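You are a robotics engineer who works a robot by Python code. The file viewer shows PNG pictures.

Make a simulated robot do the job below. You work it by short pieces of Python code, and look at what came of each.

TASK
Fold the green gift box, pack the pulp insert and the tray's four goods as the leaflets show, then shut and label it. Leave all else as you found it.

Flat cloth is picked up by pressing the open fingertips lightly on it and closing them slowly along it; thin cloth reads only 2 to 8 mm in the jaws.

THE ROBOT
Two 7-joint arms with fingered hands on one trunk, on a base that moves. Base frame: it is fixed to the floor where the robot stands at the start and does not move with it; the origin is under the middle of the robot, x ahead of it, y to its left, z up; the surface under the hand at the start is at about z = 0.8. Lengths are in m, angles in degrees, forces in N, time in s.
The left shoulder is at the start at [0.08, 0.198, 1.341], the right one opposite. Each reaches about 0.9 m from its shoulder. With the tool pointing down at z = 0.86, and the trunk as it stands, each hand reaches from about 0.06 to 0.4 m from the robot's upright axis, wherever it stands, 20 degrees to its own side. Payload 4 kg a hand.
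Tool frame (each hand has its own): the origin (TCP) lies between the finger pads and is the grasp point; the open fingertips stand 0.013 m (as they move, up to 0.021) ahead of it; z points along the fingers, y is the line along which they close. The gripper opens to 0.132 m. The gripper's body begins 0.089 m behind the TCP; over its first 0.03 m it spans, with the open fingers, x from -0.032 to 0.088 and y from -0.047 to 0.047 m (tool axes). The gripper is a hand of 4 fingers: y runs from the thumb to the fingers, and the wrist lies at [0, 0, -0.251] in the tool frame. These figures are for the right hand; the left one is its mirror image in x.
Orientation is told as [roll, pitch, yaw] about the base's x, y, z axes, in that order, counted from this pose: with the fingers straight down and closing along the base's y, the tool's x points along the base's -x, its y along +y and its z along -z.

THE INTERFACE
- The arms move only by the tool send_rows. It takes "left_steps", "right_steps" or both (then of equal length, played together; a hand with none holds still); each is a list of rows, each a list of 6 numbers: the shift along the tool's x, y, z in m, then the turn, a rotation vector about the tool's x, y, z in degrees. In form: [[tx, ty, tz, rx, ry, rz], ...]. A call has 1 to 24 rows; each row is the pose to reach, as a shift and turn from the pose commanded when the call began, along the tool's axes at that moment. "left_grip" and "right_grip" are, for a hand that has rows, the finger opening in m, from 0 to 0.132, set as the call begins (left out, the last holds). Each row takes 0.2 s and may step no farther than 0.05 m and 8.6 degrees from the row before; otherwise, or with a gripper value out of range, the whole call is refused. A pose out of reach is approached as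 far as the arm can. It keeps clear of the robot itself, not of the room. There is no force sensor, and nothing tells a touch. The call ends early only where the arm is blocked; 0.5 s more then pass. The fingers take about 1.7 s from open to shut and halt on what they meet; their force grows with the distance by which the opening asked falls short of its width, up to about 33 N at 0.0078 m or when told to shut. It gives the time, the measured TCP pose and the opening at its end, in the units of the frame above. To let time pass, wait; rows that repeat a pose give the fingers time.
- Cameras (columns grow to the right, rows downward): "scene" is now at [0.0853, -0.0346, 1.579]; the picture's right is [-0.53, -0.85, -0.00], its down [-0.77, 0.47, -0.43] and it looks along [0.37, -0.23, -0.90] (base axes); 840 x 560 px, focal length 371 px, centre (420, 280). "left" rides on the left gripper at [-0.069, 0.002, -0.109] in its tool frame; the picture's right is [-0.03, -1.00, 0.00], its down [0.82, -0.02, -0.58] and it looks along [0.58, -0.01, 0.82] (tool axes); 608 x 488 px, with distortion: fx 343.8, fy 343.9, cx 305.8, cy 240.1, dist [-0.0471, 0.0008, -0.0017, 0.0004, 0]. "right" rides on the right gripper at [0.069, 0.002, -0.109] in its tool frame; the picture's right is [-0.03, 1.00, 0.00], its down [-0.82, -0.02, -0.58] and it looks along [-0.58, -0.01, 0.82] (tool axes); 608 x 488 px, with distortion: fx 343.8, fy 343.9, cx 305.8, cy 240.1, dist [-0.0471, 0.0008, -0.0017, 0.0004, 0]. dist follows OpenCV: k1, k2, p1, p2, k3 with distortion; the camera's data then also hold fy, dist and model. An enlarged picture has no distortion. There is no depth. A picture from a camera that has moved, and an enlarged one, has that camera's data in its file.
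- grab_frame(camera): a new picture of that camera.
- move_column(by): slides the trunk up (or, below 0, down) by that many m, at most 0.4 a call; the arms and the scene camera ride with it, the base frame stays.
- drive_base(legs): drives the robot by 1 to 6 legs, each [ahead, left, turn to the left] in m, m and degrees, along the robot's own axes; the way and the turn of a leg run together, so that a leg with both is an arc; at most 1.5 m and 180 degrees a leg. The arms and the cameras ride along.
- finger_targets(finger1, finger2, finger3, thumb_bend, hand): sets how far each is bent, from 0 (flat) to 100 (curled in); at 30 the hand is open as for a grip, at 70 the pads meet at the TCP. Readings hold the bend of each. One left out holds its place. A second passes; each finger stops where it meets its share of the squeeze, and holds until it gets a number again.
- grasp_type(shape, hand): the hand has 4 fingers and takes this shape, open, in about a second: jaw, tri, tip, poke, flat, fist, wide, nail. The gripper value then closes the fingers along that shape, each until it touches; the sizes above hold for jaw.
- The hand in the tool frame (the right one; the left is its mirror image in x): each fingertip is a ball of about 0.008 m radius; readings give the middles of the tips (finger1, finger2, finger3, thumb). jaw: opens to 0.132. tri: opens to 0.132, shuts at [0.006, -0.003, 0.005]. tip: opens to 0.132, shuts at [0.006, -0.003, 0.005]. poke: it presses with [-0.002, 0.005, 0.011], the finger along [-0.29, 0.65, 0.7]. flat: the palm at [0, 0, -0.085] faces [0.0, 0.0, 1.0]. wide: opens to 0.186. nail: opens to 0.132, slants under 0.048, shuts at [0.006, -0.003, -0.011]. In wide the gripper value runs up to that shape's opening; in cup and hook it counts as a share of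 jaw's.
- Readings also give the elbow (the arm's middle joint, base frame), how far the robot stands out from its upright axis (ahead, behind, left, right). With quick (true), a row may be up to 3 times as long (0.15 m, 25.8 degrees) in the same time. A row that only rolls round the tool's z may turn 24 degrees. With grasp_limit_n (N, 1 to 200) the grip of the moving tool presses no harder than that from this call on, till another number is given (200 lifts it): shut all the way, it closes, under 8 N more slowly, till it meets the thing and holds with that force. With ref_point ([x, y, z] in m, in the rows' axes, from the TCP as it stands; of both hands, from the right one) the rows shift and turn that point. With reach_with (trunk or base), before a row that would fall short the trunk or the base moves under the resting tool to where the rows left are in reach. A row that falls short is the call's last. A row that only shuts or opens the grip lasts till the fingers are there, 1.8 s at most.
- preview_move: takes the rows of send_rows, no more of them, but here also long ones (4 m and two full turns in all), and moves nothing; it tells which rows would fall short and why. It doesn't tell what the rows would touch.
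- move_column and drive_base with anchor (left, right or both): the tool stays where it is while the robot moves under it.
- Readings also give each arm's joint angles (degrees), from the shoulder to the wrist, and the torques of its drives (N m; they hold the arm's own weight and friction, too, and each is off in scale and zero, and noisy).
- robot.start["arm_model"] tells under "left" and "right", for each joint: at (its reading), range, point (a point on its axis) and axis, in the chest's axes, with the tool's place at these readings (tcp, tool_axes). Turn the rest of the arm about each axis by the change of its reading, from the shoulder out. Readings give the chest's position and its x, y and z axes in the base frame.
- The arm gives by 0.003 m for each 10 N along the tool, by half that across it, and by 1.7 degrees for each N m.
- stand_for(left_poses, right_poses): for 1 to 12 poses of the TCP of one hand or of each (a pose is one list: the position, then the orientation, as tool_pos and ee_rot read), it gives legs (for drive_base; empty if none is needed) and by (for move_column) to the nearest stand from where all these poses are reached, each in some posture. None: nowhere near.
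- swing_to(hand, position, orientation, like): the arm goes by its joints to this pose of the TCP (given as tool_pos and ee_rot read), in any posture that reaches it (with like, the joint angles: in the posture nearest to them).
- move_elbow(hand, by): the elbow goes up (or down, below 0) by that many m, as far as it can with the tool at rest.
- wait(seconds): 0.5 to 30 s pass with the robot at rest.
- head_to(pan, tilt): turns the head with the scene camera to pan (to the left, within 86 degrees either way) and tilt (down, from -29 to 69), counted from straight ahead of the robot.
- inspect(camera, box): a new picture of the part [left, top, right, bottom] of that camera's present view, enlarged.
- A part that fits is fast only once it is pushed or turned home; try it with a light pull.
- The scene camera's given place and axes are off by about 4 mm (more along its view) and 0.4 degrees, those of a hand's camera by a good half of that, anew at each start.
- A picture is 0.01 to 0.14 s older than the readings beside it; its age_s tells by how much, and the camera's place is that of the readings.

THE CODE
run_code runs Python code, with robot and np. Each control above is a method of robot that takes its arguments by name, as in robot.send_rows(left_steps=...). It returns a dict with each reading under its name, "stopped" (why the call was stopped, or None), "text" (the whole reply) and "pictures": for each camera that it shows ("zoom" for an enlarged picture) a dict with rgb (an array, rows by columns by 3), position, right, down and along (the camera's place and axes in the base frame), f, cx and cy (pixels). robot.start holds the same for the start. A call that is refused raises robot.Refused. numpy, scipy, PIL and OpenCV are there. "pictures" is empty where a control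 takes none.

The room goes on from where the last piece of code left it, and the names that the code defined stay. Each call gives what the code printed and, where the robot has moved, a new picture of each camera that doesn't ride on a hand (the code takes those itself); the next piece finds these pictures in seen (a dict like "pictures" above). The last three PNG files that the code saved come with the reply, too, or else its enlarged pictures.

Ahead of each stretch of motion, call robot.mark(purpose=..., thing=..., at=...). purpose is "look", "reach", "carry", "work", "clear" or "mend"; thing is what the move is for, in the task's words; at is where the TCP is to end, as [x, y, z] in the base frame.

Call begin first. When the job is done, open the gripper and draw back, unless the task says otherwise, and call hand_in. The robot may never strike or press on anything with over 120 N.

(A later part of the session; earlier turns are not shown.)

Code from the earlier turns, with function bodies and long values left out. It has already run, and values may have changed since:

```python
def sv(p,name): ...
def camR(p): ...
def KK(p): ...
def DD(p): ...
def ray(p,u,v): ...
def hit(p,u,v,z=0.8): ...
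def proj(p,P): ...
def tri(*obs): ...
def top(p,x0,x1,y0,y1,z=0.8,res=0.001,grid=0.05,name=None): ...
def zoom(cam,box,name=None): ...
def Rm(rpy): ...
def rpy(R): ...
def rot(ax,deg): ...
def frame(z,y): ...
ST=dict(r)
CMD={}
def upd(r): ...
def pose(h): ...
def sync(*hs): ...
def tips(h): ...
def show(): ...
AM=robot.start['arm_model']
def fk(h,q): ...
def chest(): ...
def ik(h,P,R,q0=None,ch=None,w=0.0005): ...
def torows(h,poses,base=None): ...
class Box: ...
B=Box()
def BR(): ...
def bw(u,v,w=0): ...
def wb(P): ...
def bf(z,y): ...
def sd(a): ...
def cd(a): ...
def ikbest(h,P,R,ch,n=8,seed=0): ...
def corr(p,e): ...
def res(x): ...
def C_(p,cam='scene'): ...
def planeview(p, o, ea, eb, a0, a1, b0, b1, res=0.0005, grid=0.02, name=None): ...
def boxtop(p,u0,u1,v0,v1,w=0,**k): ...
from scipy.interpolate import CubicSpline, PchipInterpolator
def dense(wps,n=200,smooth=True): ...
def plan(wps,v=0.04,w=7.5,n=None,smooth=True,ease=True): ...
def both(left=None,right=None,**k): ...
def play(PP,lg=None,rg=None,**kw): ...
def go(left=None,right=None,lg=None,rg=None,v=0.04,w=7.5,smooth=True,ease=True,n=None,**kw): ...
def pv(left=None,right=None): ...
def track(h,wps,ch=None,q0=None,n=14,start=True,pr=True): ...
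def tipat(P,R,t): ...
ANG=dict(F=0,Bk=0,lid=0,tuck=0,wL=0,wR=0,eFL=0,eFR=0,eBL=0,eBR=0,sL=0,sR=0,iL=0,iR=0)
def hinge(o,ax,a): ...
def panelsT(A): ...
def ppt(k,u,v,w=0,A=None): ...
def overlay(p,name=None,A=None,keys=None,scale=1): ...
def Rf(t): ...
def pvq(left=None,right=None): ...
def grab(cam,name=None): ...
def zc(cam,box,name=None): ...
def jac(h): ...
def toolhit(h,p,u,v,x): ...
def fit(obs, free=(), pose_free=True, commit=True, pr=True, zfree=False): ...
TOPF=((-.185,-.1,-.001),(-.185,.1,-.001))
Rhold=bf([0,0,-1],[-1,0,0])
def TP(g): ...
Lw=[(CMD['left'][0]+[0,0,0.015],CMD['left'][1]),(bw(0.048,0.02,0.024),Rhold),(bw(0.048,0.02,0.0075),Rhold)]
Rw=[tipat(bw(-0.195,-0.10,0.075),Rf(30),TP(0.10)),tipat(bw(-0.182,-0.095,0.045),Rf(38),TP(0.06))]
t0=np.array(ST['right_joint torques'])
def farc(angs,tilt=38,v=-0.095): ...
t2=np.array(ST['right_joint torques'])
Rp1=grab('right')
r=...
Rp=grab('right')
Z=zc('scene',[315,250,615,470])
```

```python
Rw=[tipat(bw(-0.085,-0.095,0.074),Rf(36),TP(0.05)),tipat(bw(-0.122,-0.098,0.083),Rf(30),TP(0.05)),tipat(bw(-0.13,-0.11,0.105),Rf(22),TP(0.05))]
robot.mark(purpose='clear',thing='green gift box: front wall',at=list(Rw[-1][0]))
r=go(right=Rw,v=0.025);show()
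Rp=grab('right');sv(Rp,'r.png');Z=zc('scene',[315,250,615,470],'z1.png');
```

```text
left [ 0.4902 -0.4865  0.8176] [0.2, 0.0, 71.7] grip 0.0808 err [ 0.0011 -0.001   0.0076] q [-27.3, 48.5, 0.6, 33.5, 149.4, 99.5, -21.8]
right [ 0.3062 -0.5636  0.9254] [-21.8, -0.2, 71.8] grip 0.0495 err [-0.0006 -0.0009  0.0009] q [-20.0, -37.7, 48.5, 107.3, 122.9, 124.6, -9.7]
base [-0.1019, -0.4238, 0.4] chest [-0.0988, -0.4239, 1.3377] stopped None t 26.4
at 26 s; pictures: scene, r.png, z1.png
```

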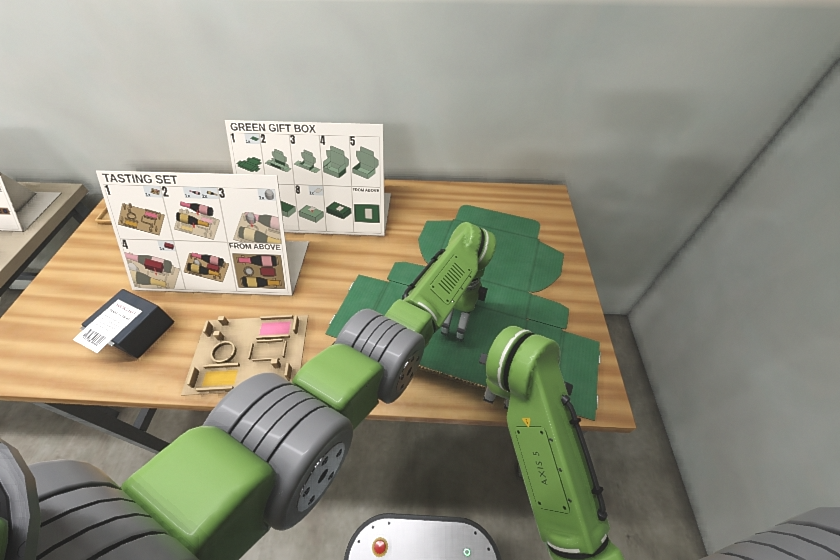

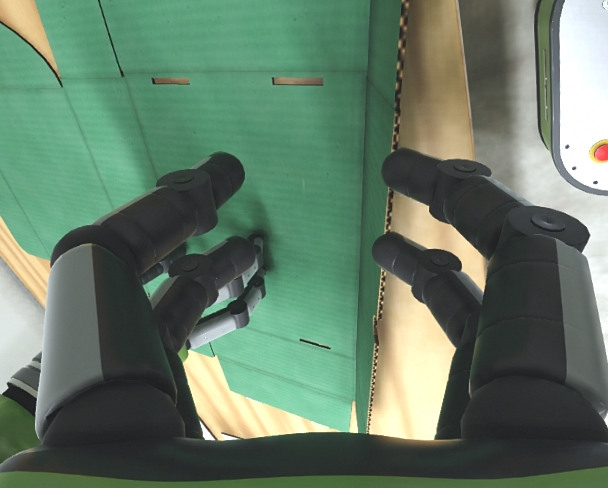

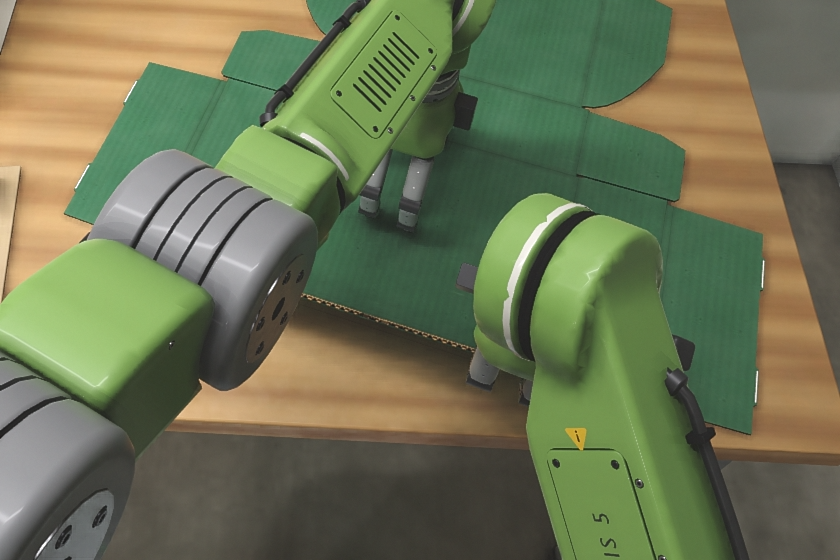

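```python
ANG['F']=75
fit([(Z,'iL',(.096,.3115),(149,63)),(Z,'iL',(-.096,.3115),(64,213)),(Z,'iR',(.096,-.3115),(763,235)),(Z,'iR',(-.096,-.3115),(750,434)),
     (Rp,'base',(.104,-.1385),(122,76)),(Rp,'base',(.073,-.1345),(152,81)),(Rp,'base',(.037,-.1345),(189,81)),(Rp,'base',(-.037,-.1345),(273,81)),(Rp,'base',(-.073,-.1345),(323,81)),
     (Rp,'F',TOPF,(397,120)),(Rp,'F',TOPF,(382,290)),(Rp,'F',TOPF,(371,410)),(Z,'F',TOPF,(320,300)),(Z,'F',TOPF,(450,341))],free=['F'])
overlay(Rp,'r.png',keys=['base','F','eFR','sR']);print(wb(tips('right')))
```

```text
c [ 0.4439 -0.4915  0.8025] psi -16.0 {'F': 68.6} res mm [ 0.4 -2.4 -0.3 -1.1 -0.7 -4.   0.6 -2.3  2.3 -0.7  1.7 -0.9  0.5 -1.1  2.6 -1.   2.3 -0.7  1.   1.1  0.6 -1.6 -1. ]
[[-0.1416 -0.1243  0.1058]
 [-0.1411 -0.0874  0.1061]
 [-0.08   -0.0909  0.1309]
 [-0.0806 -0.1267  0.1299]]
at 26 s; pictures: r.png
```

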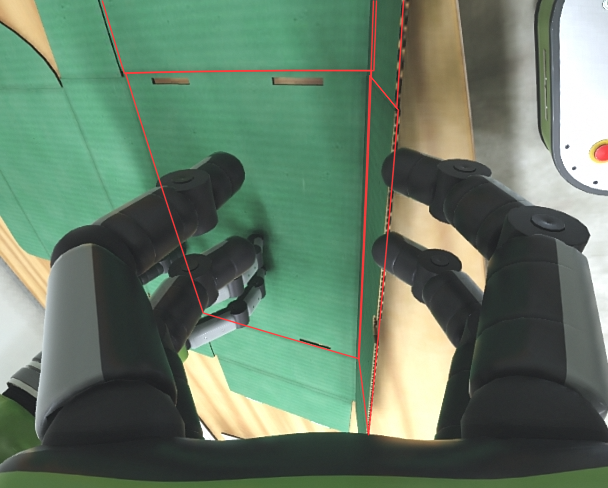

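```python
def farc(angs,tilts,v=-0.082,d=0.009): return [tipat(ppt('F',-0.173,v,-d,dict(F=a)),Rf(t),TP(0.05)) for a,t in zip(angs,tilts)]
Rw=[tipat(bw(-0.153,-0.095,0.085),Rf(28),TP(0.05)),tipat(bw(-0.147,-0.085,0.064),Rf(33),TP(0.05))]+farc([80,95,110,125,138],[35,35,35,35,35])
print(pvq(right=Rw))
robot.mark(purpose='work',thing='green gift box: fold the front wall flat to set its crease',at=list(farc([176],[25])[0][0]))
r=go(right=Rw,v=0.022);show();Rp1=grab('right');overlay(Rp1,'r1.png',A=dict(F=138),keys=['base','F','eFR','sR'])
print(wb(tips('right')),wb(tips('left')),ST['right_joint torques'])
Z=zc('scene',[315,250,615,470]);overlay(Z,'z1.png',A=dict(F=138));
```

```text
every row is in reach
left [ 0.4886 -0.4861  0.8171] [0.2, 0.1, 71.8] grip 0.0807 err [-0.0005 -0.0006  0.0071] q [-27.3, 48.6, 0.5, 33.3, 149.6, 99.4, -21.7]
right [ 0.3903 -0.5605  0.8808] [-34.6, -0.1, 74.0] grip 0.05 err [-0.0017  0.0014  0.0028] q [-19.7, -25.2, 33.5, 100.2, 131.2, 95.9, 5.4]
base [-0.102, -0.4238, 0.4] chest [-0.0996, -0.4217, 1.3375] stopped None t 28.5
[[-0.0578 -0.0995  0.0551]
 [-0.0581 -0.0632  0.0549]
 [-0.0032 -0.0634  0.0932]
 [-0.0022 -0.0992  0.0924]] [[-0.0067  0.0368  0.009 ]
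 [-0.0053  0.0015  0.0095]
 [ 0.0904 -0.0026  0.0096]
 [ 0.0907  0.0334  0.0084]] [1.02, 6.49, 9.48, 5.23, -0.94, -1.35, -0.07]
at 29 s; pictures: scene, r1.png, z1.png
```

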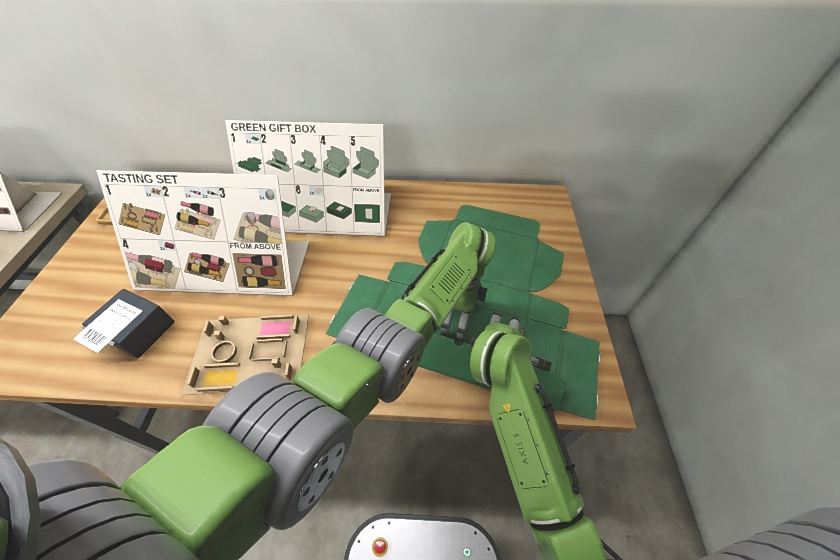

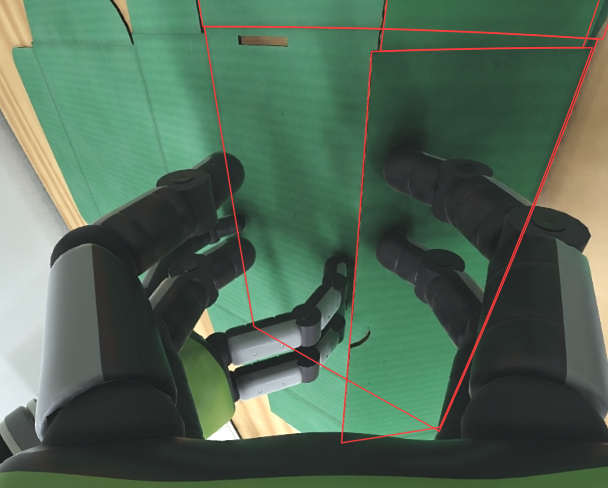

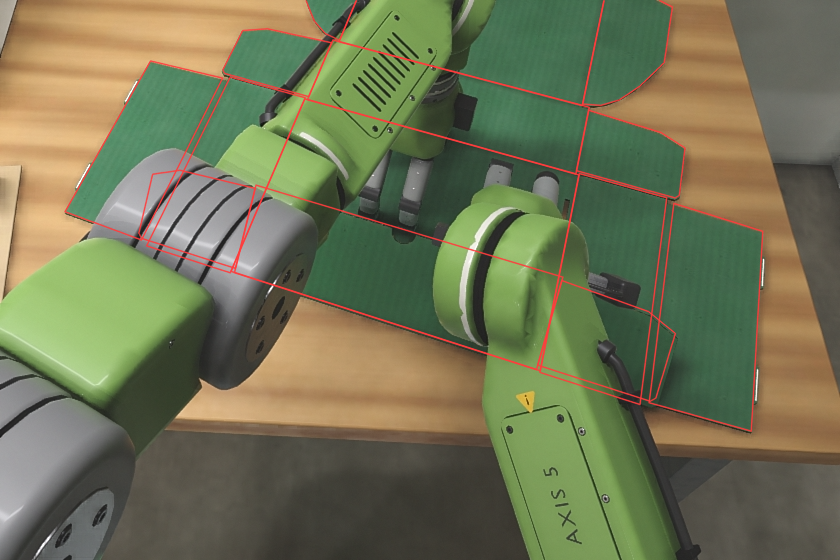

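```python
pL,RL=CMD['left']
Lpath=plan([(pL,RL),(pL+BR()@[0.006,0.004,0.03],RL),(np.array([0.47,-0.40,0.93]),RL),(np.array([0.44,-0.25,0.95]),Rm([0,0,55]))],n=9)
Lrows=[(pL,RL)]+Lpath
angs=np.interp(np.arange(len(Lrows)),[0,2,len(Lrows)-1],[144,147,165])
Rrows=farc(angs,np.interp(angs,[138,165],[35,28]))
r=play(dict(left=Lrows,right=Rrows));show();tA=np.array(ST['right_joint torques']);print(tA,wb(tips('right')))
Rp1=grab('right');overlay(Rp1,'r1.png',A=dict(F=165),keys=['base','F','eFR','sR'])
Z=zc('scene',[315,250,615,470]);overlay(Z,'z1.png',A=dict(F=165));
```

```text
left [ 0.4394 -0.2478  0.9507] [-0.1, 0.1, 54.8] grip 0.0814 err [-0.0006  0.0022  0.0007] q [-3.2, 1.2, 56.9, 55.9, 117.8, 150.6, -94.5]
right [ 0.4127 -0.5668  0.8473] [-28.3, 0.1, 73.9] grip 0.0493 err [-0.0002  0.0011 -0.0002] q [-15.0, -18.1, 32.1, 91.5, 135.9, 97.1, 0.9]
base [-0.102, -0.4238, 0.4] chest [-0.0968, -0.4214, 1.3374] stopped None t 31.2
[-0.37  6.58 10.44  6.06 -0.34 -0.59 -0.03] [[-0.0358 -0.0995  0.0253]
 [-0.0344 -0.0626  0.0249]
 [ 0.0216 -0.0633  0.0563]
 [ 0.0224 -0.0991  0.0556]]
at 31 s; pictures: scene, r1.png, z1.png
```

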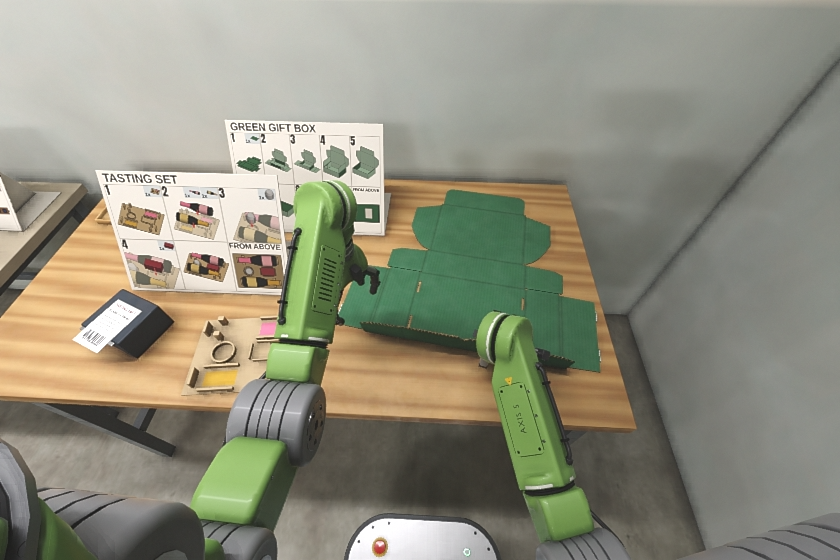

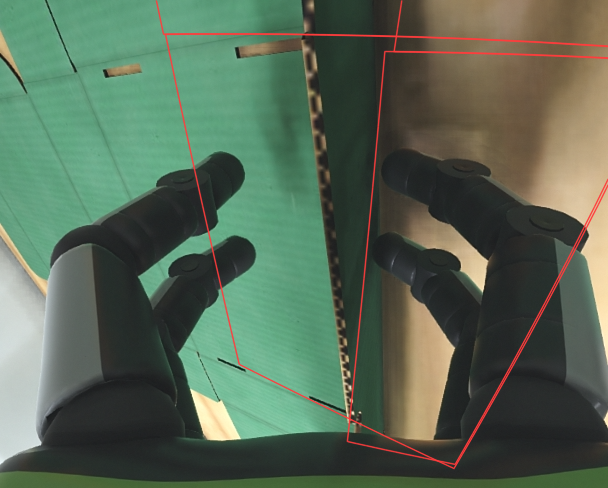

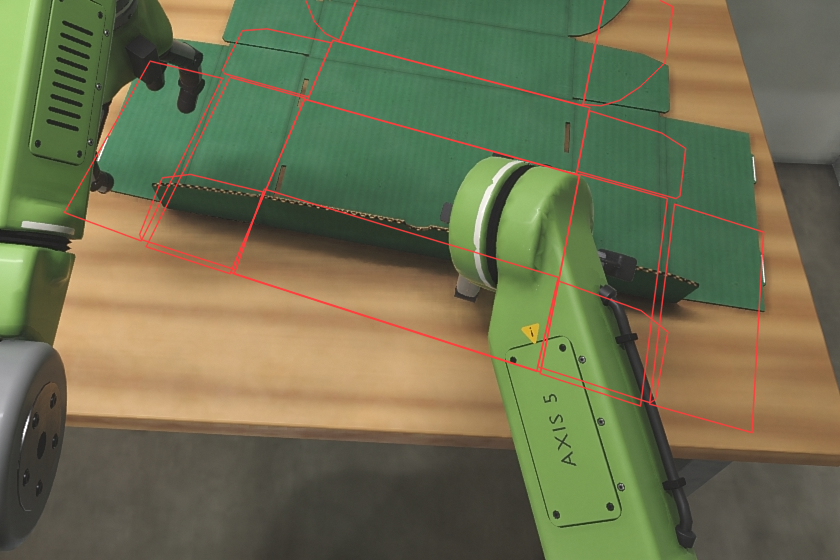

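```python
Rp=Rp1;Z2=zc('scene',[330,175,630,385],'z1.png')
B.c=np.array([0.53,-0.53,0.8025]);B.psi=-8;ANG['F']=85
fit([(Z,'iR',(.096,-.3115),(750,133)),(Z,'iR',(-.096,-.3115),(765,311)),(Z,'base',(.104,-.1385),(572,97)),(Z,'base',(.104,.1385),(308,54)),
     (Rp,'base',(.104,-.1385),(76,71)),(Rp,'base',(.073,-.1345),(105,74)),(Rp,'base',(.037,-.1345),(141,68)),(Rp,'base',(-.037,-.1345),(238,53)),
     (Rp,'F',TOPF,(316,100)),(Rp,'F',TOPF,(338,300)),(Rp,'F',TOPF,(349,400)),(Z,'F',TOPF,(300,204)),(Z,'F',TOPF,(385,218))],free=['F'])
overlay(Rp,'r.png',keys=['base','F','eFR','sR']);overlay(Z2,'z2.png');print(wb(tips('right')))
```

```text
c [ 0.5158 -0.5069  0.8025] psi -8.9 {'F': 78.8} res mm [-1.8 -1.6 -0.9 -1.6  0.9 -0.3  0.7 -0.2  1.3 -0.3  0.9 -1.1  0.6 -0.9  1.8 -0.9  0.9  1.   1.1 -2.2 -0.9]
[[-0.1213 -0.0901  0.0253]
 [-0.1154 -0.0536  0.0249]
 [-0.0599 -0.0613  0.0563]
 [-0.0636 -0.0969  0.0556]]
at 31 s; pictures: z1.png, r.png, z2.png
```

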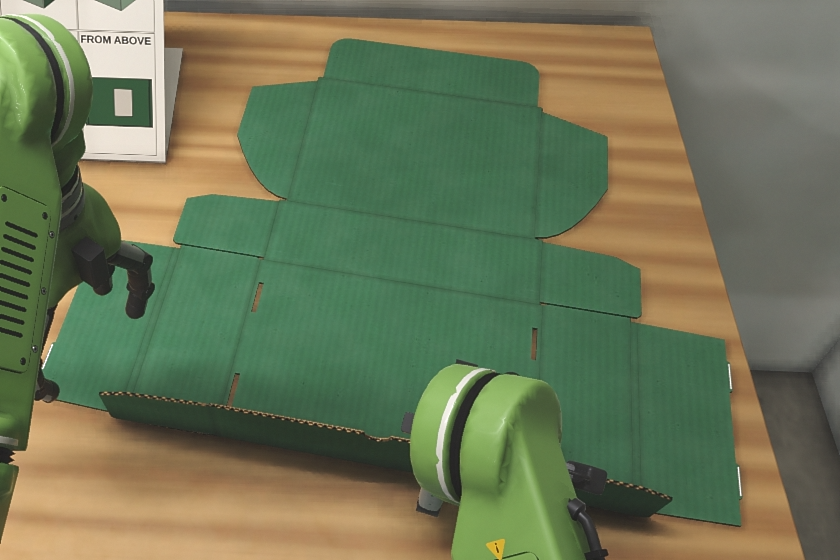

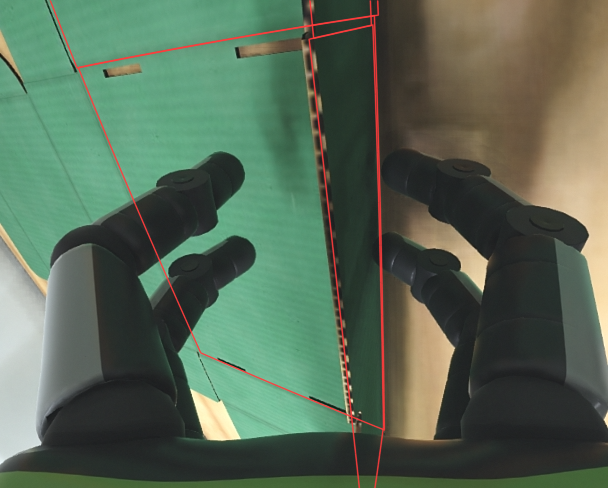

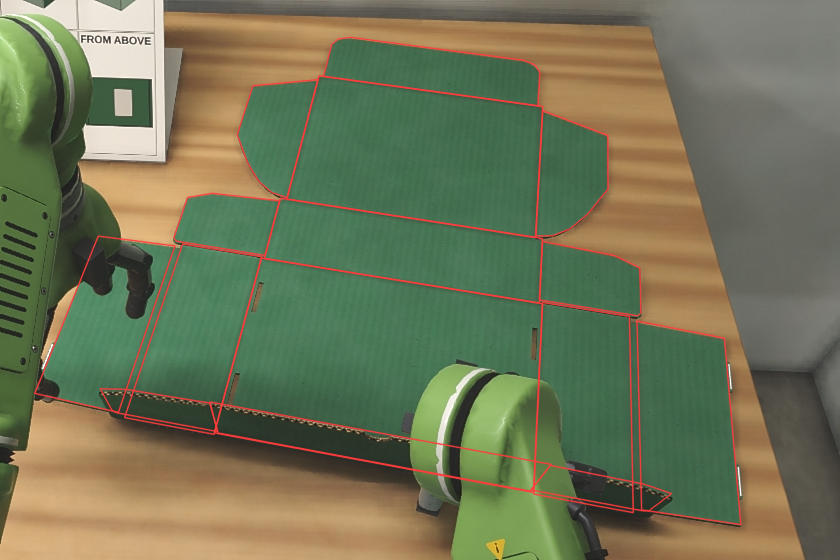

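```python
import copy
Bnow=(B.c.copy(),B.psi)
B.c=np.array([0.38,-0.56,0.8025]);B.psi=-100
def Rhold2(t,sg=1): return bf([sd(t),0,-cd(t)],sg*np.array([-cd(t),0,-sd(t)]))
def backpose(th,g=None,rr=0.072,v=-0.12,d=0.009,roll=None):
    n=np.array([sd(th),0,-cd(th)]);er=np.array([cd(th),0,sd(th)])
    g=np.interp(th,[0,40,90,165],[10,18,28,42]) if g is None else g
    z=cd(g)*np.array([0,1,0])-sd(g)*n; x=n*cd(g)+sd(g)*np.array([0,1,0]); R=BR()@np.array([x,np.cross(z,x),z]).T
    return tipat(bw(*(np.array([0.102,v,-0.001])+rr*er+d*n)),R,[-0.018,0,0.005])
def sols(h,P,R,ch,n=14):
    rng=np.random.default_rng(1);rg=np.array(AM[h]['range'],float);out=[]
    for i in range(n):
        q0=np.r_[rng.uniform(-50,50),-10,40,70,rng.uniform(-150,150),rng.choice([-1,1])*rng.uniform(40,140),rng.uniform(-150,150)]
        q,e=ik(h,P,R,q0,ch,w=0.0003)
        if e<0.002 and not any(np.abs(q[4:]-o[4:]).max()<40 for o in out): out.append(q)
    return out
for bx,by,dz in[(-0.24,-0.58,-0.12)]:
    ch=(np.array([bx,by,1.338+dz]),np.eye(3))
    for sg in(1,-1):
        print('hold',sg,[q.round(0) for q in sols('left',bw(-0.02,-0.10,0.014),Rhold2(35,sg),ch)])
    for q in sols('right',*backpose(-12),ch):
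        print('start',q.round(0));track('right',[backpose(t) for t in range(-12,170,12)],ch=ch,q0=q,n=6,start=False)
B.c,B.psi=Bnow
```

```text
hold 1 [array([   0.,   -2.,   73.,   24.,   78., -124.,  128.])]
hold -1 [array([   0.,    8.,   39.,   61.,   93., -143.,  -32.]), array([  0.,   5.,  46.,  55., 163., 140.,  38.])]
start [ -40.  -24.   16.   69.   40.   74. -150.]
0.0000 [ -40.  -24.   16.   69.   40.   74. -150.] elb [-0.2  -0.81  0.89] wr [-0.01 -0.65  0.72]
0.0000 [ -30.  -32.   20.   77.   30.   60. -167.] elb [-0.24 -0.82  0.9 ] wr [-0.01 -0.69  0.74]
0.0000 [ -18.  -44.   34.   79.   10.   43. -171.] elb [-0.27 -0.81  0.93] wr [-0.01 -0.73  0.78]
0.0000 [ -11.  -53.   43.   88.  -20.   21. -160.] elb [-0.29 -0.8   0.94] wr [-0.   -0.75  0.84]
0.0001 [ -15.  -65.   64.   86. -134.    8.  -66.] elb [-0.28 -0.81  0.98] wr [ 0.02 -0.73  0.92]
0.0433 [ -14.  -65.   77.   78. -163.   29.  -72.] elb [-0.24 -0.8   0.99] wr [ 0.06 -0.72  0.96]
0.1133 [ -15.  -65.   94.   54. -163.   30.  -95.] elb [-0.2  -0.79  1.02] wr [ 0.09 -0.71  0.94]
start [-40. -25.  18.  68. -99. -74.  72.]
0.0000 [-40. -25.  18.  68. -99. -74.  72.] elb [-0.2  -0.81  0.89] wr [-0.01 -0.65  0.72]
0.0000 [ -30.  -34.   23.   75. -117.  -61.   46.] elb [-0.24 -0.82  0.91] wr [-0.01 -0.69  0.74]
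0.0000 [ -18.  -42.   29.   82. -147.  -42.   30.] elb [-0.27 -0.81  0.92] wr [-0.01 -0.73  0.78]
0.0104 [ -16.  -24.  -12.  121. -163.  -12.   -0.] elb [-0.29 -0.81  0.91] wr [-0.01 -0.73  0.85]
0.0000 [ -15.  -47.   35.  106. -163.   17.  -41.] elb [-0.28 -0.81  0.93] wr [ 0.02 -0.73  0.92]
0.0433 [ -14.  -65.   77.   78. -163.   29.  -72.] elb [-0.24 -0.8   0.99] wr [ 0.06 -0.72  0.96]
0.1133 [ -15.  -65.   94.   54. -163.   30.  -95.] elb [-0.2  -0.79  1.02] wr [ 0.09 -0.71  0.94]
at 31 s; pictures: none, as the robot has not moved
```

```python
B.c=np.array([0.38,-0.56,0.8025]);B.psi=-100
def backR(th,az=None,roll=None):
    pit=np.interp(th,[0,45,90,130,165],[10,0,-15,-35,-50]); az=np.interp(th,[0,45,90,165],[38,45,42,35]) if az is None else az
    z=np.array([-sd(az)*cd(pit),cd(az)*cd(pit),sd(pit)]);y=np.array([-cd(az),-sd(az),0])
    R=bf(z,y)
    ro=np.interp(th,[0,165],[0,0]) if roll is None else roll
    return R@rot('z',ro)
BEAK=[np.array([sx*.018,sy*.008,.005]) for sx in(1,-1) for sy in(1,-1)]
def backpose(th,rr=0.070,v=-0.116,d=0.009,R=None):
    n=BR()@np.array([sd(th),0,-cd(th)]);er=np.array([cd(th),0,sd(th)]);R=backR(th) if R is None else R
    o=[-(R@b)@n for b in BEAK];wgt=np.exp((np.array(o)-max(o))/0.004);t=(np.array(BEAK)*wgt[:,None]).sum(0)/wgt.sum()
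    P=bw(*(np.array([0.102,v,-0.001])+rr*er))+n*(d+max(o)+(R@t)@n)
    return tipat(P,R,t)
for bx,by,dz in[(-0.30,-0.66,-0.2)]:
    ch=(np.array([bx,by,1.338+dz]),np.eye(3))
    for sg in(1,-1):
        print('hold',sg,[q.round(0) for q in sols('left',bw(-0.02,-0.10,0.014),Rhold2(35,sg),ch)])
    for q in sols('right',*backpose(-12),ch):
        print('start',q.round(0));track('right',[backpose(t) for t in range(-12,170,12)],ch=ch,q0=q,n=8,start=False)
B.c,B.psi=Bnow
```

```text
hold 1 [array([   9.,   23.,   70.,    3.,   83., -133.,  127.])]
hold -1 [array([   9.,   24.,   44.,   41.,  106., -158.,  -25.]), array([  9.,  22.,  51.,  33., 153., 152.,  21.])]
start [ -9. -27.  24.  80. -50.  35. -59.]
0.0000 [ -9. -27.  24.  80. -50.  35. -59.] elb [-0.27 -0.86  0.82] wr [ 0.02 -0.82  0.71]
0.0000 [ -4. -36.  38.  82. -75.  34. -32.] elb [-0.28 -0.86  0.84] wr [ 0.02 -0.84  0.77]
0.0000 [  -2.  -45.   55.   80. -100.   37.   -9.] elb [-0.27 -0.86  0.86] wr [ 0.03 -0.85  0.83]
0.0000 [  -8.  -56.   75.   75. -123.   33.   15.] elb [-0.27 -0.86  0.9 ] wr [ 0.03 -0.82  0.88]
0.0000 [ -15.  -65.   94.   66. -150.   31.   42.] elb [-0.26 -0.87  0.94] wr [ 0.04 -0.79  0.93]
0.0219 [ -16.  -58.   94.   66. -163.   43.   51.] elb [-0.24 -0.86  0.93] wr [ 0.06 -0.77  0.96]
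0.0571 [ -16.  -50.   94.   59. -163.   51.   48.] elb [-0.21 -0.85  0.93] wr [ 0.09 -0.77  0.97]
0.0861 [ -16.  -41.   94.   48. -163.   56.   49.] elb [-0.18 -0.84  0.94] wr [ 0.12 -0.76  0.96]
0.1062 [ -17.  -32.   94.   35. -163.   58.   50.] elb [-0.15 -0.83  0.95] wr [ 0.14 -0.74  0.95]
start [ -9. -25.  20.  83. 147. -34. 140.]
0.0000 [ -9. -25.  20.  83. 147. -34. 140.] elb [-0.27 -0.86  0.82] wr [ 0.02 -0.82  0.72]
0.0000 [ -4. -34.  34.  85. 121. -34. 167.] elb [-0.28 -0.86  0.83] wr [ 0.02 -0.84  0.77]
0.0000 [ -2. -60.  85.  55. 116. -39. 171.] elb [-0.26 -0.86  0.92] wr [ 0.03 -0.85  0.83]
0.0220 [ -9. -65.  94.  52. 109. -27. 171.] elb [-0.26 -0.86  0.94] wr [ 0.03 -0.81  0.85]
0.0526 [-18. -65.  94.  54. 103. -13. 171.] elb [-0.26 -0.87  0.94] wr [ 0.02 -0.78  0.86]
0.0879 [-25. -63.  94.  53.  99.  -3. 171.] elb [-0.25 -0.87  0.94] wr [ 0.02 -0.75  0.87]
0.0000 [-26. -23.  58.  91. 159.  82.  64.] elb [-0.17 -0.83  0.87] wr [ 0.08 -0.71  1.02]
0.0000 [-29. -15.  60.  81. 150.  93.  64.] elb [-0.13 -0.81  0.88] wr [ 0.1  -0.67  1.03]
0.0000 [-32.  -7.  59.  72. 145. 101.  65.] elb [-0.11 -0.79  0.9 ] wr [ 0.12 -0.64  1.03]
at 31 s; pictures: none, as the robot has not moved
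```

```python
B.c=np.array([0.38,-0.56,0.8025]);B.psi=-100
def backR(th,sg=-1):
    pit=np.interp(th,[0,45,90,130,165],[10,2,-12,-32,-48]); az=np.interp(th,[0,45,90,165],[40,45,48,45])
    z=np.array([-sd(az)*cd(pit),cd(az)*cd(pit),sd(pit)]);y=np.array([-cd(az),-sd(az),0])
    return bf(z,y)@rot('z',sg*np.interp(th,[0,90,165],[0,80,130]))
print(backR(90)[:,0],backR(165)[:,0])
for bx,by,dz in[(-0.32,-0.66,-0.2),(-0.32,-0.60,-0.2)]:
    ch=(np.array([bx,by,1.338+dz]),np.eye(3))
    for q in sols('right',*backpose(-12),ch):
        if q[5]>0: continue
        print('start',q.round(0));track('right',[backpose(t) for t in range(-12,170,12)],ch=ch,q0=q,n=8,start=False)
B.c,B.psi=Bnow
```

```text
[ 0.5779 -0.7983 -0.1699] [ 0.8307 -0.3535  0.4301]
start [ -6. -22.  22.  78. 142. -38. 147.]
0.0000 [ -6. -22.  22.  78. 142. -38. 147.] elb [-0.27 -0.86  0.81] wr [ 0.02 -0.83  0.72]
0.0000 [ -2. -28.  30.  83. 121. -37. 154.] elb [-0.28 -0.86  0.82] wr [ 0.02 -0.85  0.76]
0.0000 [ -1. -31.  37.  86. 103. -38. 155.] elb [-0.27 -0.86  0.83] wr [ 0.03 -0.85  0.81]
0.0000 [ -2. -33.  44.  88.  84. -41. 158.] elb [-0.27 -0.86  0.84] wr [ 0.04 -0.85  0.85]
0.0000 [ -5. -33.  50.  89.  67. -47. 160.] elb [-0.25 -0.86  0.85] wr [ 0.05 -0.83  0.9 ]
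0.0000 [-10. -31.  56.  88.  52. -56. 163.] elb [-0.23 -0.85  0.86] wr [ 0.06 -0.8   0.94]
0.0000 [-16. -27.  63.  83.  41. -70. 168.] elb [-0.19 -0.84  0.87] wr [ 0.08 -0.76  0.99]
0.0000 [-22. -18.  65.  74.  36. -83. 165.] elb [-0.15 -0.82  0.89] wr [ 0.11 -0.72  1.02]
0.0000 [-26.  -8.  64.  64.  34. -93. 160.] elb [-0.12 -0.8   0.91] wr [ 0.13 -0.68  1.03]
start [  7. -24.  25.  75. 133. -50. 162.]
0.0000 [  7. -24.  25.  75. 133. -50. 162.] elb [-0.27 -0.79  0.82] wr [ 0.02 -0.83  0.72]
0.0000 [ 10. -27.  31.  82. 119. -51. 164.] elb [-0.27 -0.79  0.82] wr [ 0.02 -0.85  0.76]
0.0000 [ 11. -29.  34.  87. 106. -53. 161.] elb [-0.27 -0.79  0.83] wr [ 0.03 -0.85  0.81]
0.0000 [ 10. -29.  38.  92.  92. -55. 160.] elb [-0.26 -0.79  0.83] wr [ 0.04 -0.85  0.85]
0.0000 [  7. -29.  42.  95.  78. -60. 158.] elb [-0.25 -0.8   0.84] wr [ 0.05 -0.83  0.9 ]
0.0000 [  1. -27.  47.  95.  65. -67. 159.] elb [-0.23 -0.8   0.84] wr [ 0.06 -0.8   0.94]
0.0000 [ -6. -23.  53.  93.  52. -79. 164.] elb [-0.19 -0.79  0.86] wr [ 0.08 -0.76  0.99]
0.0000 [-13. -16.  55.  86.  46. -91. 162.] elb [-0.16 -0.78  0.87] wr [ 0.11 -0.72  1.02]
0.0000 [ -18.   -9.   56.   77.   43. -101.  157.] elb [-0.13 -0.76  0.88] wr [ 0.13 -0.68  1.03]
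at 31 s; pictures: none, as the robot has not moved
```

```python
Rpin=Rf(11.2);Ppin=ppt('F',-0.150,-0.072,-0.001)
print(Ppin,CMD['right'][0])
robot.mark(purpose='reach',thing='green gift box: front wall as a handle',at=list(Ppin))
r=go(right=[(Ppin,Rpin)],left=[(np.array([0.42,-0.17,0.96]),Rm([0,0,45]))],v=0.025,w=6)
Rp=grab('right');overlay(Rp,'r1.png',keys=['base','F','eFR','sR'])
r=go(right=[CMD['right']],rg=0.0,grasp_limit_n=20);show();print(ST['right_fingertips'])
Rp=grab('right');overlay(Rp,'r.png',keys=['base','F','eFR','sR']);
```

```text
[ 0.3947 -0.5609  0.8486] [ 0.4129 -0.5679  0.8475]
left [ 0.421  -0.1693  0.9611] [-0.2, -0.1, 45.1] grip 0.0814 err [0.001  0.0007 0.0011] q [7.0, -5.8, 66.9, 53.0, 117.7, 150.8, -114.5]
right [ 0.3946 -0.5598  0.8489] [-11.2, 0.3, 81.3] grip 0.0 err [-0.0001  0.0011  0.0003] q [-10.4, -13.2, 39.0, 81.8, 135.3, 119.6, -22.1]
base [-0.102, -0.4238, 0.4] chest [-0.0976, -0.4215, 1.3382] stopped None t 35.9
[[0.0178, 0.009, 0.005], [-0.0182, 0.0096, 0.0047], [-0.0183, -0.004, 0.0033], [0.0185, -0.004, 0.0051]]
at 36 s; pictures: scene, r1.png, r.png
```

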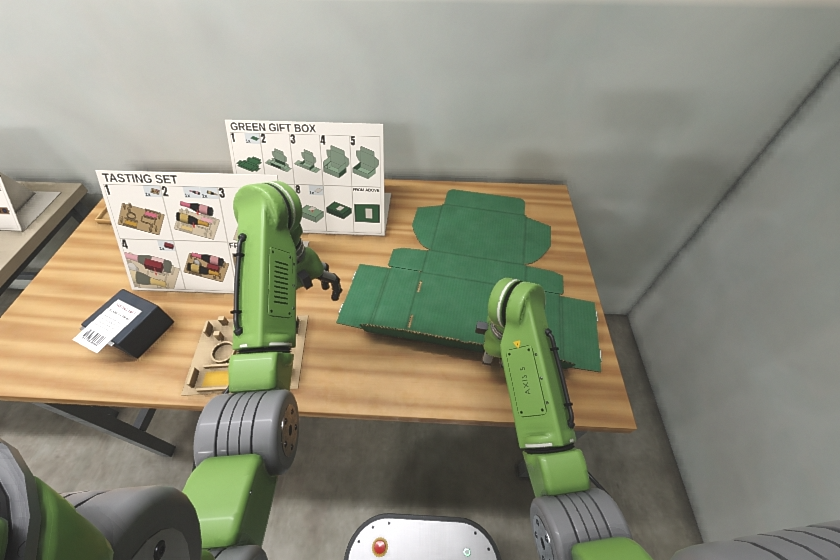

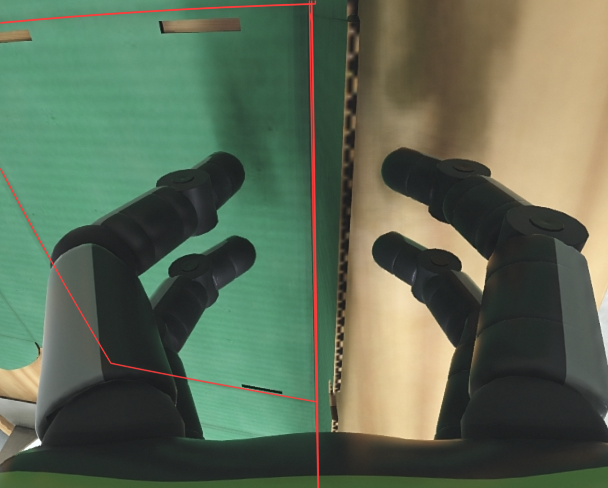

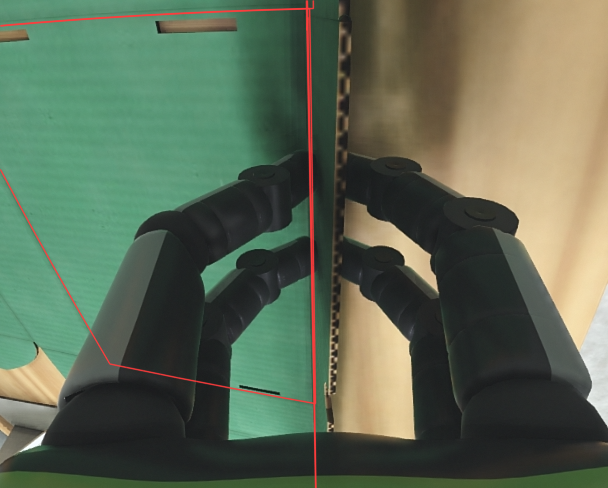

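```python
fit([(Rp,'F',TOPF,(345,40)),(Rp,'F',TOPF,(340,200)),(Rp,'F',TOPF,(334,370))],free=['F'],pose_free=False)
def carrybox(h,states):
    p,R=CMD[h];pl=wb(p);Rl=BR().T@R;out=[]
    S=np.array([np.r_[B.c[:2],B.psi]]+states,float)
    t=np.r_[0,np.cumsum(np.linalg.norm(np.diff(S,axis=0)*[1,1,0.003],axis=1))]
    for s in PchipInterpolator(t,S)(np.linspace(0,t[-1],16))[1:]:
        Rz=rot('z',s[2]);out.append((np.r_[s[:2],B.c[2]]+Rz@pl,Rz@Rl))
    return out
Rw=carrybox('right',[[0.47,-0.525,-18],[0.43,-0.545,-45],[0.40,-0.555,-75],[0.38,-0.56,-100]])
track('right',Rw,n=5);print(pvq(right=Rw))
robot.mark(purpose='carry',thing='green gift box',at=list(Rw[-1][0]))
r=go(right=Rw,v=0.025,w=6);show()
B.c=np.array([0.38,-0.56,0.8025]);B.psi=-100
Z=zc('scene',[330,230,720,530]);overlay(Z,'z1.png');Rp=grab('right');overlay(Rp,'r.png',keys=['base','F','eFR','sR']);
```

```text
c [ 0.5158 -0.5069  0.8025] psi -8.9 {'F': 74.2} res mm [ 0.2  0.  -0.2]
0.0000 [-10. -13.  39.  81. 136. 119. -22.] elb [ 0.05 -0.61  1.04] wr [ 0.35 -0.55  1.1 ]
0.0000 [-14. -23.  40.  92. 131. 123. -10.] elb [-0.   -0.61  1.03] wr [ 0.29 -0.54  1.1 ]
0.0000 [-22. -24.  39.  94. 124. 129.  12.] elb [-0.01 -0.61  1.03] wr [ 0.27 -0.5   1.1 ]
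0.0000 [-30. -19.  38.  90. 116. 138.  32.] elb [ 0.01 -0.6   1.03] wr [ 0.27 -0.45  1.1 ]
0.0000 [-33. -11.  37.  82. 111. 145.  50.] elb [ 0.04 -0.58  1.04] wr [ 0.29 -0.41  1.1 ]
0.0000 [-32.  -0.  32.  74. 110. 149.  69.] elb [ 0.08 -0.55  1.05] wr [ 0.34 -0.39  1.1 ]
every row is in reach
left [ 0.4208 -0.169   0.961 ] [-0.2, -0.1, 45.1] grip 0.0814 err [0.0008 0.001  0.001 ] q [7.0, -5.8, 66.9, 53.1, 117.7, 150.8, -114.5]
right [ 0.3281 -0.4358  0.8492] [-11.2, -0.1, -10.0] grip 0.0 err [-0.0003  0.0021  0.0006] q [-33.0, 0.6, 30.4, 75.5, 108.6, 150.7, 67.6]
base [-0.102, -0.4238, 0.4] chest [-0.0976, -0.4211, 1.3382] stopped None t 39.8
at 40 s; pictures: scene, z1.png, r.png
```

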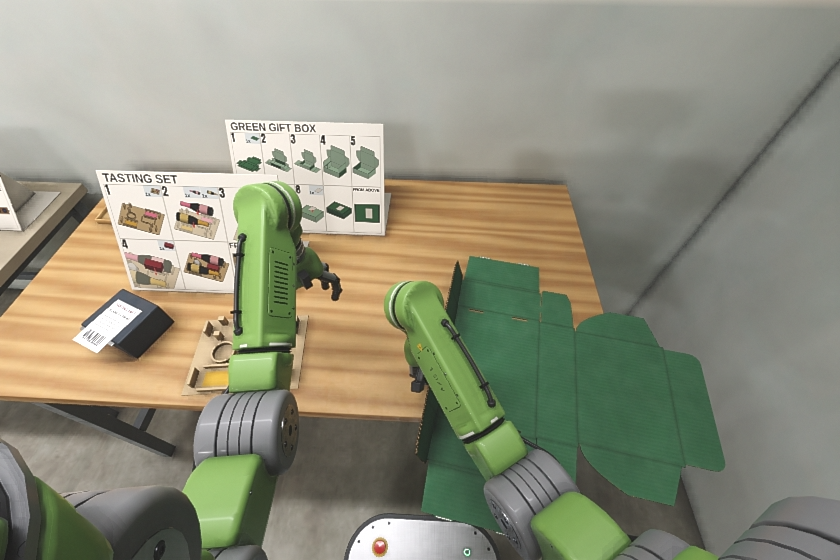

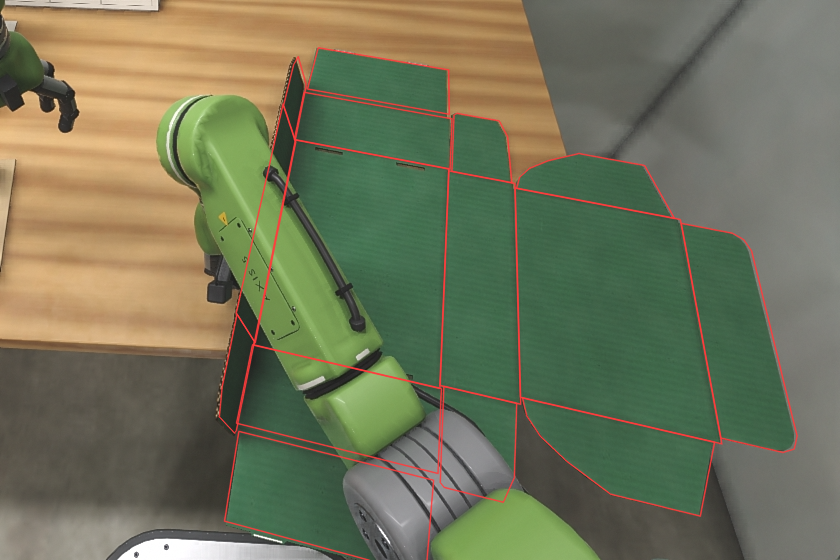

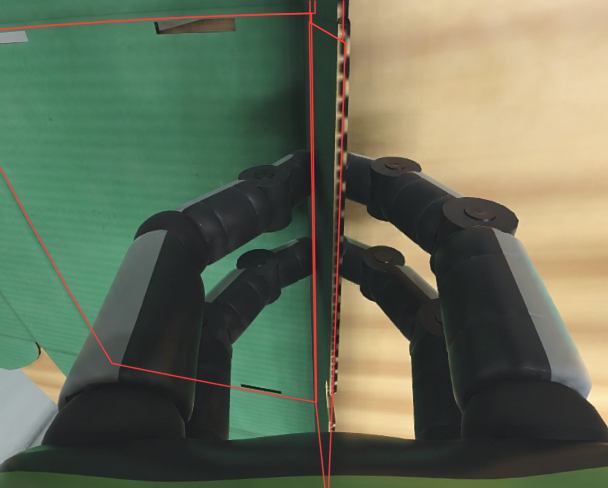

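```python
p,R=CMD['right']
robot.mark(purpose='clear',thing='green gift box: front wall',at=list(p-R[:,2]*0.09))
r=play(dict(right=[(p,R),(p-R[:,2]*0.004,R)]+plan([(p-R[:,2]*0.004,R),(p-R[:,2]*0.09,R)],v=0.035)),rg=0.04,grasp_limit_n=200)
robot.mark(purpose='reach',thing='green gift box: back wall',at=[0.125,-0.735,0.935])
r=upd(robot.drive_base(legs=[[-0.23,-0.225,0]]));sync();show()
ch=chest()
Rhl=Rhold2(35,-1)
print([q.round(0) for q in sols('left',bw(-0.02,-0.10,0.014)+[0,0,0.17],Rhl,ch)])
def backR(th,sg=-1):
    pit=np.interp(th,[0,45,90,130,165],[10,2,-12,-32,-48]); az=np.interp(th,[0,45,90,165],[40,45,48,45])
    z=np.array([-sd(az)*cd(pit),cd(az)*cd(pit),sd(pit)]);y=np.array([-cd(az),-sd(az),0])
    return bf(z,y)@rot('z',sg*np.interp(th,[0,90,165],[10,100,155]))
ch2=(ch[0]+[0,0,-0.17],ch[1])
pre=(np.array([0.125,-0.735,0.755]),backR(0))
for q in sols('right',*pre,ch2):
    print('start',q.round(0))
    if q[5]<0: qpre=q;track('right',[pre]+[backpose(t) for t in range(-12,170,12)],ch=ch2,q0=q,n=9,start=False)
print(backpose(-12)[0])
```

```text
left [ 0.189  -0.3925  0.9616] [-0.2, -0.1, 45.1] grip 0.0814 err [0. 0. 0.] q [7.0, -5.7, 66.8, 53.0, 117.8, 150.8, -114.5]
right [ 0.1024 -0.6458  0.9383] [-11.2, -0.2, -10.0] grip 0.0397 err [0. 0. 0.] q [-34.6, -9.0, 66.3, 53.1, 97.5, 163.0, 57.7]
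base [-0.3292, -0.6465, 0.6] chest [-0.3279, -0.6465, 1.3384] stopped None t 45.5
[array([   6.,   35.,   26.,   43.,   94., -145.,  -37.]), array([  6.,  33.,  34.,  36., 161., 141.,  28.])]
start [  6. -35.  18.  84. -66.  56. -67.]
start [  6. -34.  17.  85. 143. -55. 142.]
0.0000 [  6. -34.  17.  85. 143. -55. 142.] elb [-0.36 -0.83  0.86] wr [-0.09 -0.86  0.71]
0.0000 [ -3. -18.  17.  73. 146. -45. 136.] elb [-0.27 -0.84  0.84] wr [ 0.01 -0.83  0.71]
0.0000 [  0. -21.  22.  78. 132. -43. 139.] elb [-0.27 -0.84  0.85] wr [ 0.02 -0.84  0.75]
0.0000 [  2. -24.  28.  83. 113. -42. 137.] elb [-0.27 -0.84  0.85] wr [ 0.03 -0.85  0.8 ]
0.0000 [  2. -26.  32.  88.  95. -44. 136.] elb [-0.27 -0.84  0.85] wr [ 0.04 -0.85  0.84]
0.0000 [ -1. -26.  37.  92.  75. -47. 137.] elb [-0.26 -0.84  0.86] wr [ 0.05 -0.84  0.89]
0.0000 [ -6. -25.  43.  92.  59. -55. 138.] elb [-0.23 -0.84  0.87] wr [ 0.06 -0.81  0.94]
0.0000 [-13. -21.  49.  89.  44. -68. 143.] elb [-0.2  -0.83  0.88] wr [ 0.08 -0.77  0.99]
0.0000 [-19. -13.  52.  82.  38. -82. 140.] elb [-0.16 -0.81  0.9 ] wr [ 0.11 -0.72  1.02]
0.0000 [-24.  -5.  51.  72.  35. -92. 133.] elb [-0.13 -0.79  0.91] wr [ 0.13 -0.67  1.03]
[ 0.2343 -0.7053  0.7579]
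at 46 s; pictures: scene
```

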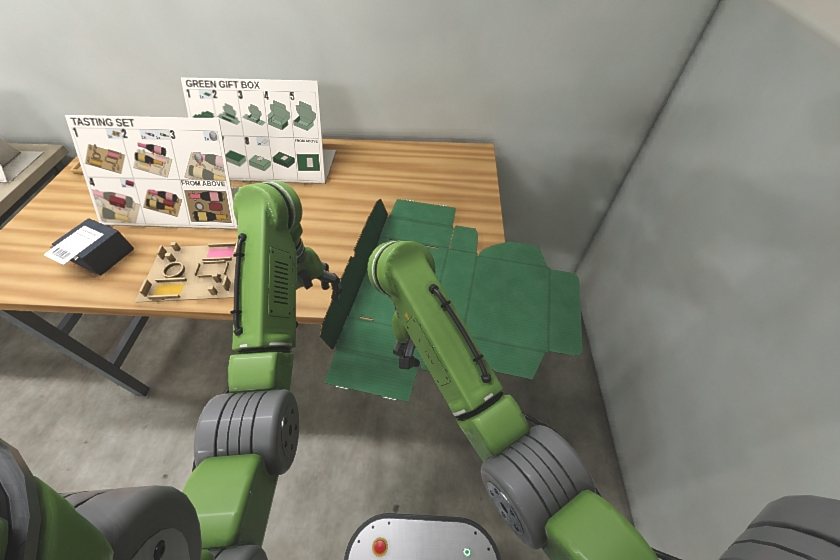

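```python
zoom('scene',[190,120,330,200],'z1.png')
Z=zc('scene',[300,185,600,410]);overlay(Z,'z2.png')
def jpath(h,q1,n=8):
    q0=np.array(ST[h+'_joint angles']);c,C=chest()
    for t in np.linspace(0,1,n+1):
        p,R,pts=fk(h,q0+(q1-q0)*t);P=c+C@p;R=C@R;print(P.round(3),'cam',(P+R@[0.08*(1 if h=='right' else -1),0,-.11]).round(2),'wr',(c+C@pts[5]).round(2))
qL=np.array([6.,35,26,43,94,-145,-37])
jpath('right',qpre);print();jpath('left',qL)
```

```text
[ 0.099 -0.643  0.938] cam [ 0.02 -0.61  1.05] wr [ 0.11 -0.59  1.18]
[ 0.154 -0.733  0.906] cam [ 0.06 -0.68  0.99] wr [ 0.11 -0.63  1.13]
[ 0.207 -0.796  0.886] cam [ 0.09 -0.75  0.94] wr [ 0.11 -0.68  1.08]
[ 0.249 -0.831  0.873] cam [ 0.12 -0.8   0.9 ] wr [ 0.1  -0.72  1.04]
[ 0.274 -0.84   0.868] cam [ 0.14 -0.83  0.87] wr [ 0.07 -0.76  1.  ]
[ 0.275 -0.828  0.869] cam [ 0.14 -0.84  0.84] wr [ 0.04 -0.79  0.96]
[ 0.25  -0.802  0.881] cam [ 0.13 -0.84  0.83] wr [ 0.   -0.82  0.93]
[ 0.199 -0.769  0.9  ] cam [ 0.1  -0.82  0.82] wr [-0.04 -0.85  0.9 ]
[ 0.125 -0.735  0.925] cam [ 0.05 -0.79  0.83] wr [-0.09 -0.86  0.88]

[ 0.188 -0.393  0.962] cam [ 0.24 -0.34  1.07] wr [ 0.19 -0.39  1.21]
[ 0.262 -0.266  0.996] cam [ 0.3  -0.28  1.13] wr [ 0.2  -0.39  1.21]
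[ 0.355 -0.206  1.093] cam [ 0.35 -0.29  1.2 ] wr [ 0.22 -0.39  1.2 ]
[ 0.439 -0.239  1.202] cam [ 0.38 -0.35  1.26] wr [ 0.24 -0.39  1.2 ]
[ 0.488 -0.349  1.271] cam [ 0.38 -0.43  1.28] wr [ 0.25 -0.39  1.19]
[ 0.487 -0.485  1.265] cam [ 0.35 -0.51  1.25] wr [ 0.27 -0.39  1.19]
[ 0.436 -0.585  1.189] cam [ 0.31 -0.55  1.18] wr [ 0.28 -0.39  1.19]
[ 0.357 -0.603  1.078] cam [ 0.25 -0.52  1.12] wr [ 0.3  -0.39  1.19]
[ 0.284 -0.528  0.985] cam [ 0.22 -0.45  1.08] wr [ 0.31 -0.39  1.19]
at 46 s; pictures: z1.png, z2.png
```

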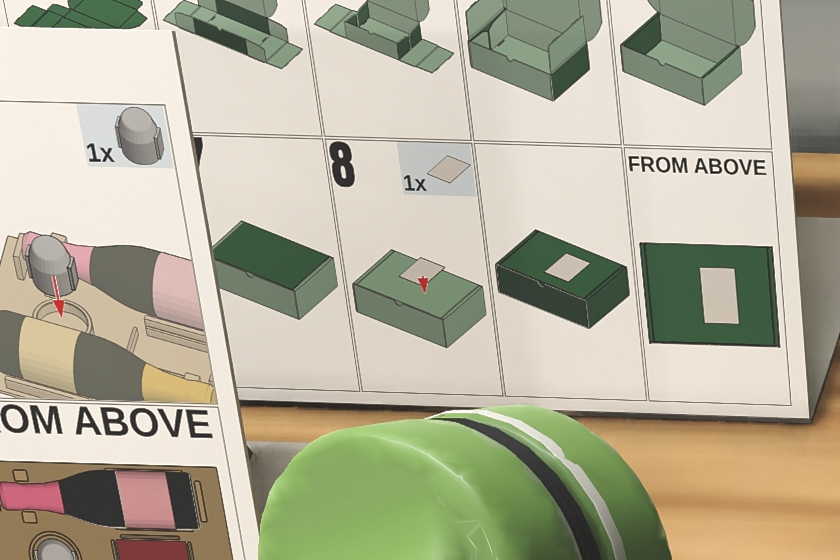

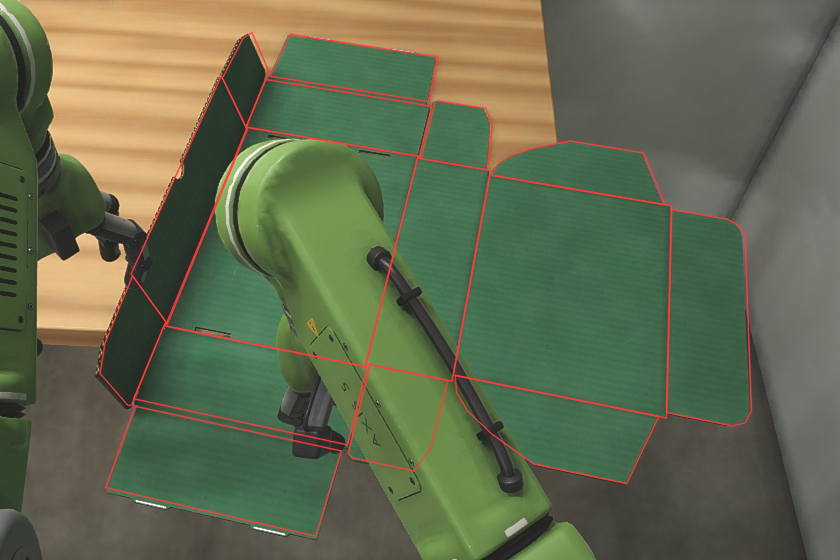

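```python
def swing(h,P,R,like=None):
    a=dict(hand=h,position=[float(x) for x in P],orientation=[float(x) for x in rpy(R)])
    if like is not None: a['like']=[float(x) for x in like]
    r=upd(robot.swing_to(**a));sync(h)
    if r['stopped']: print('STOPPED',r['stopped'])
    return r
try:
    swing('right',[0.125,-0.735,0.96],backR(0),qpre);show()
    robot.mark(purpose='reach',thing='green gift box: hold the base',at=list(bw(-0.02,-0.10,0.014)))
    swing('left',bw(-0.02,-0.10,0.075+0.17),Rhl,qL);show()
except robot.Refused as e: print('refused',e)
```

```text
refused it found no way there; nothing moved
at 46 s; pictures: scene
```

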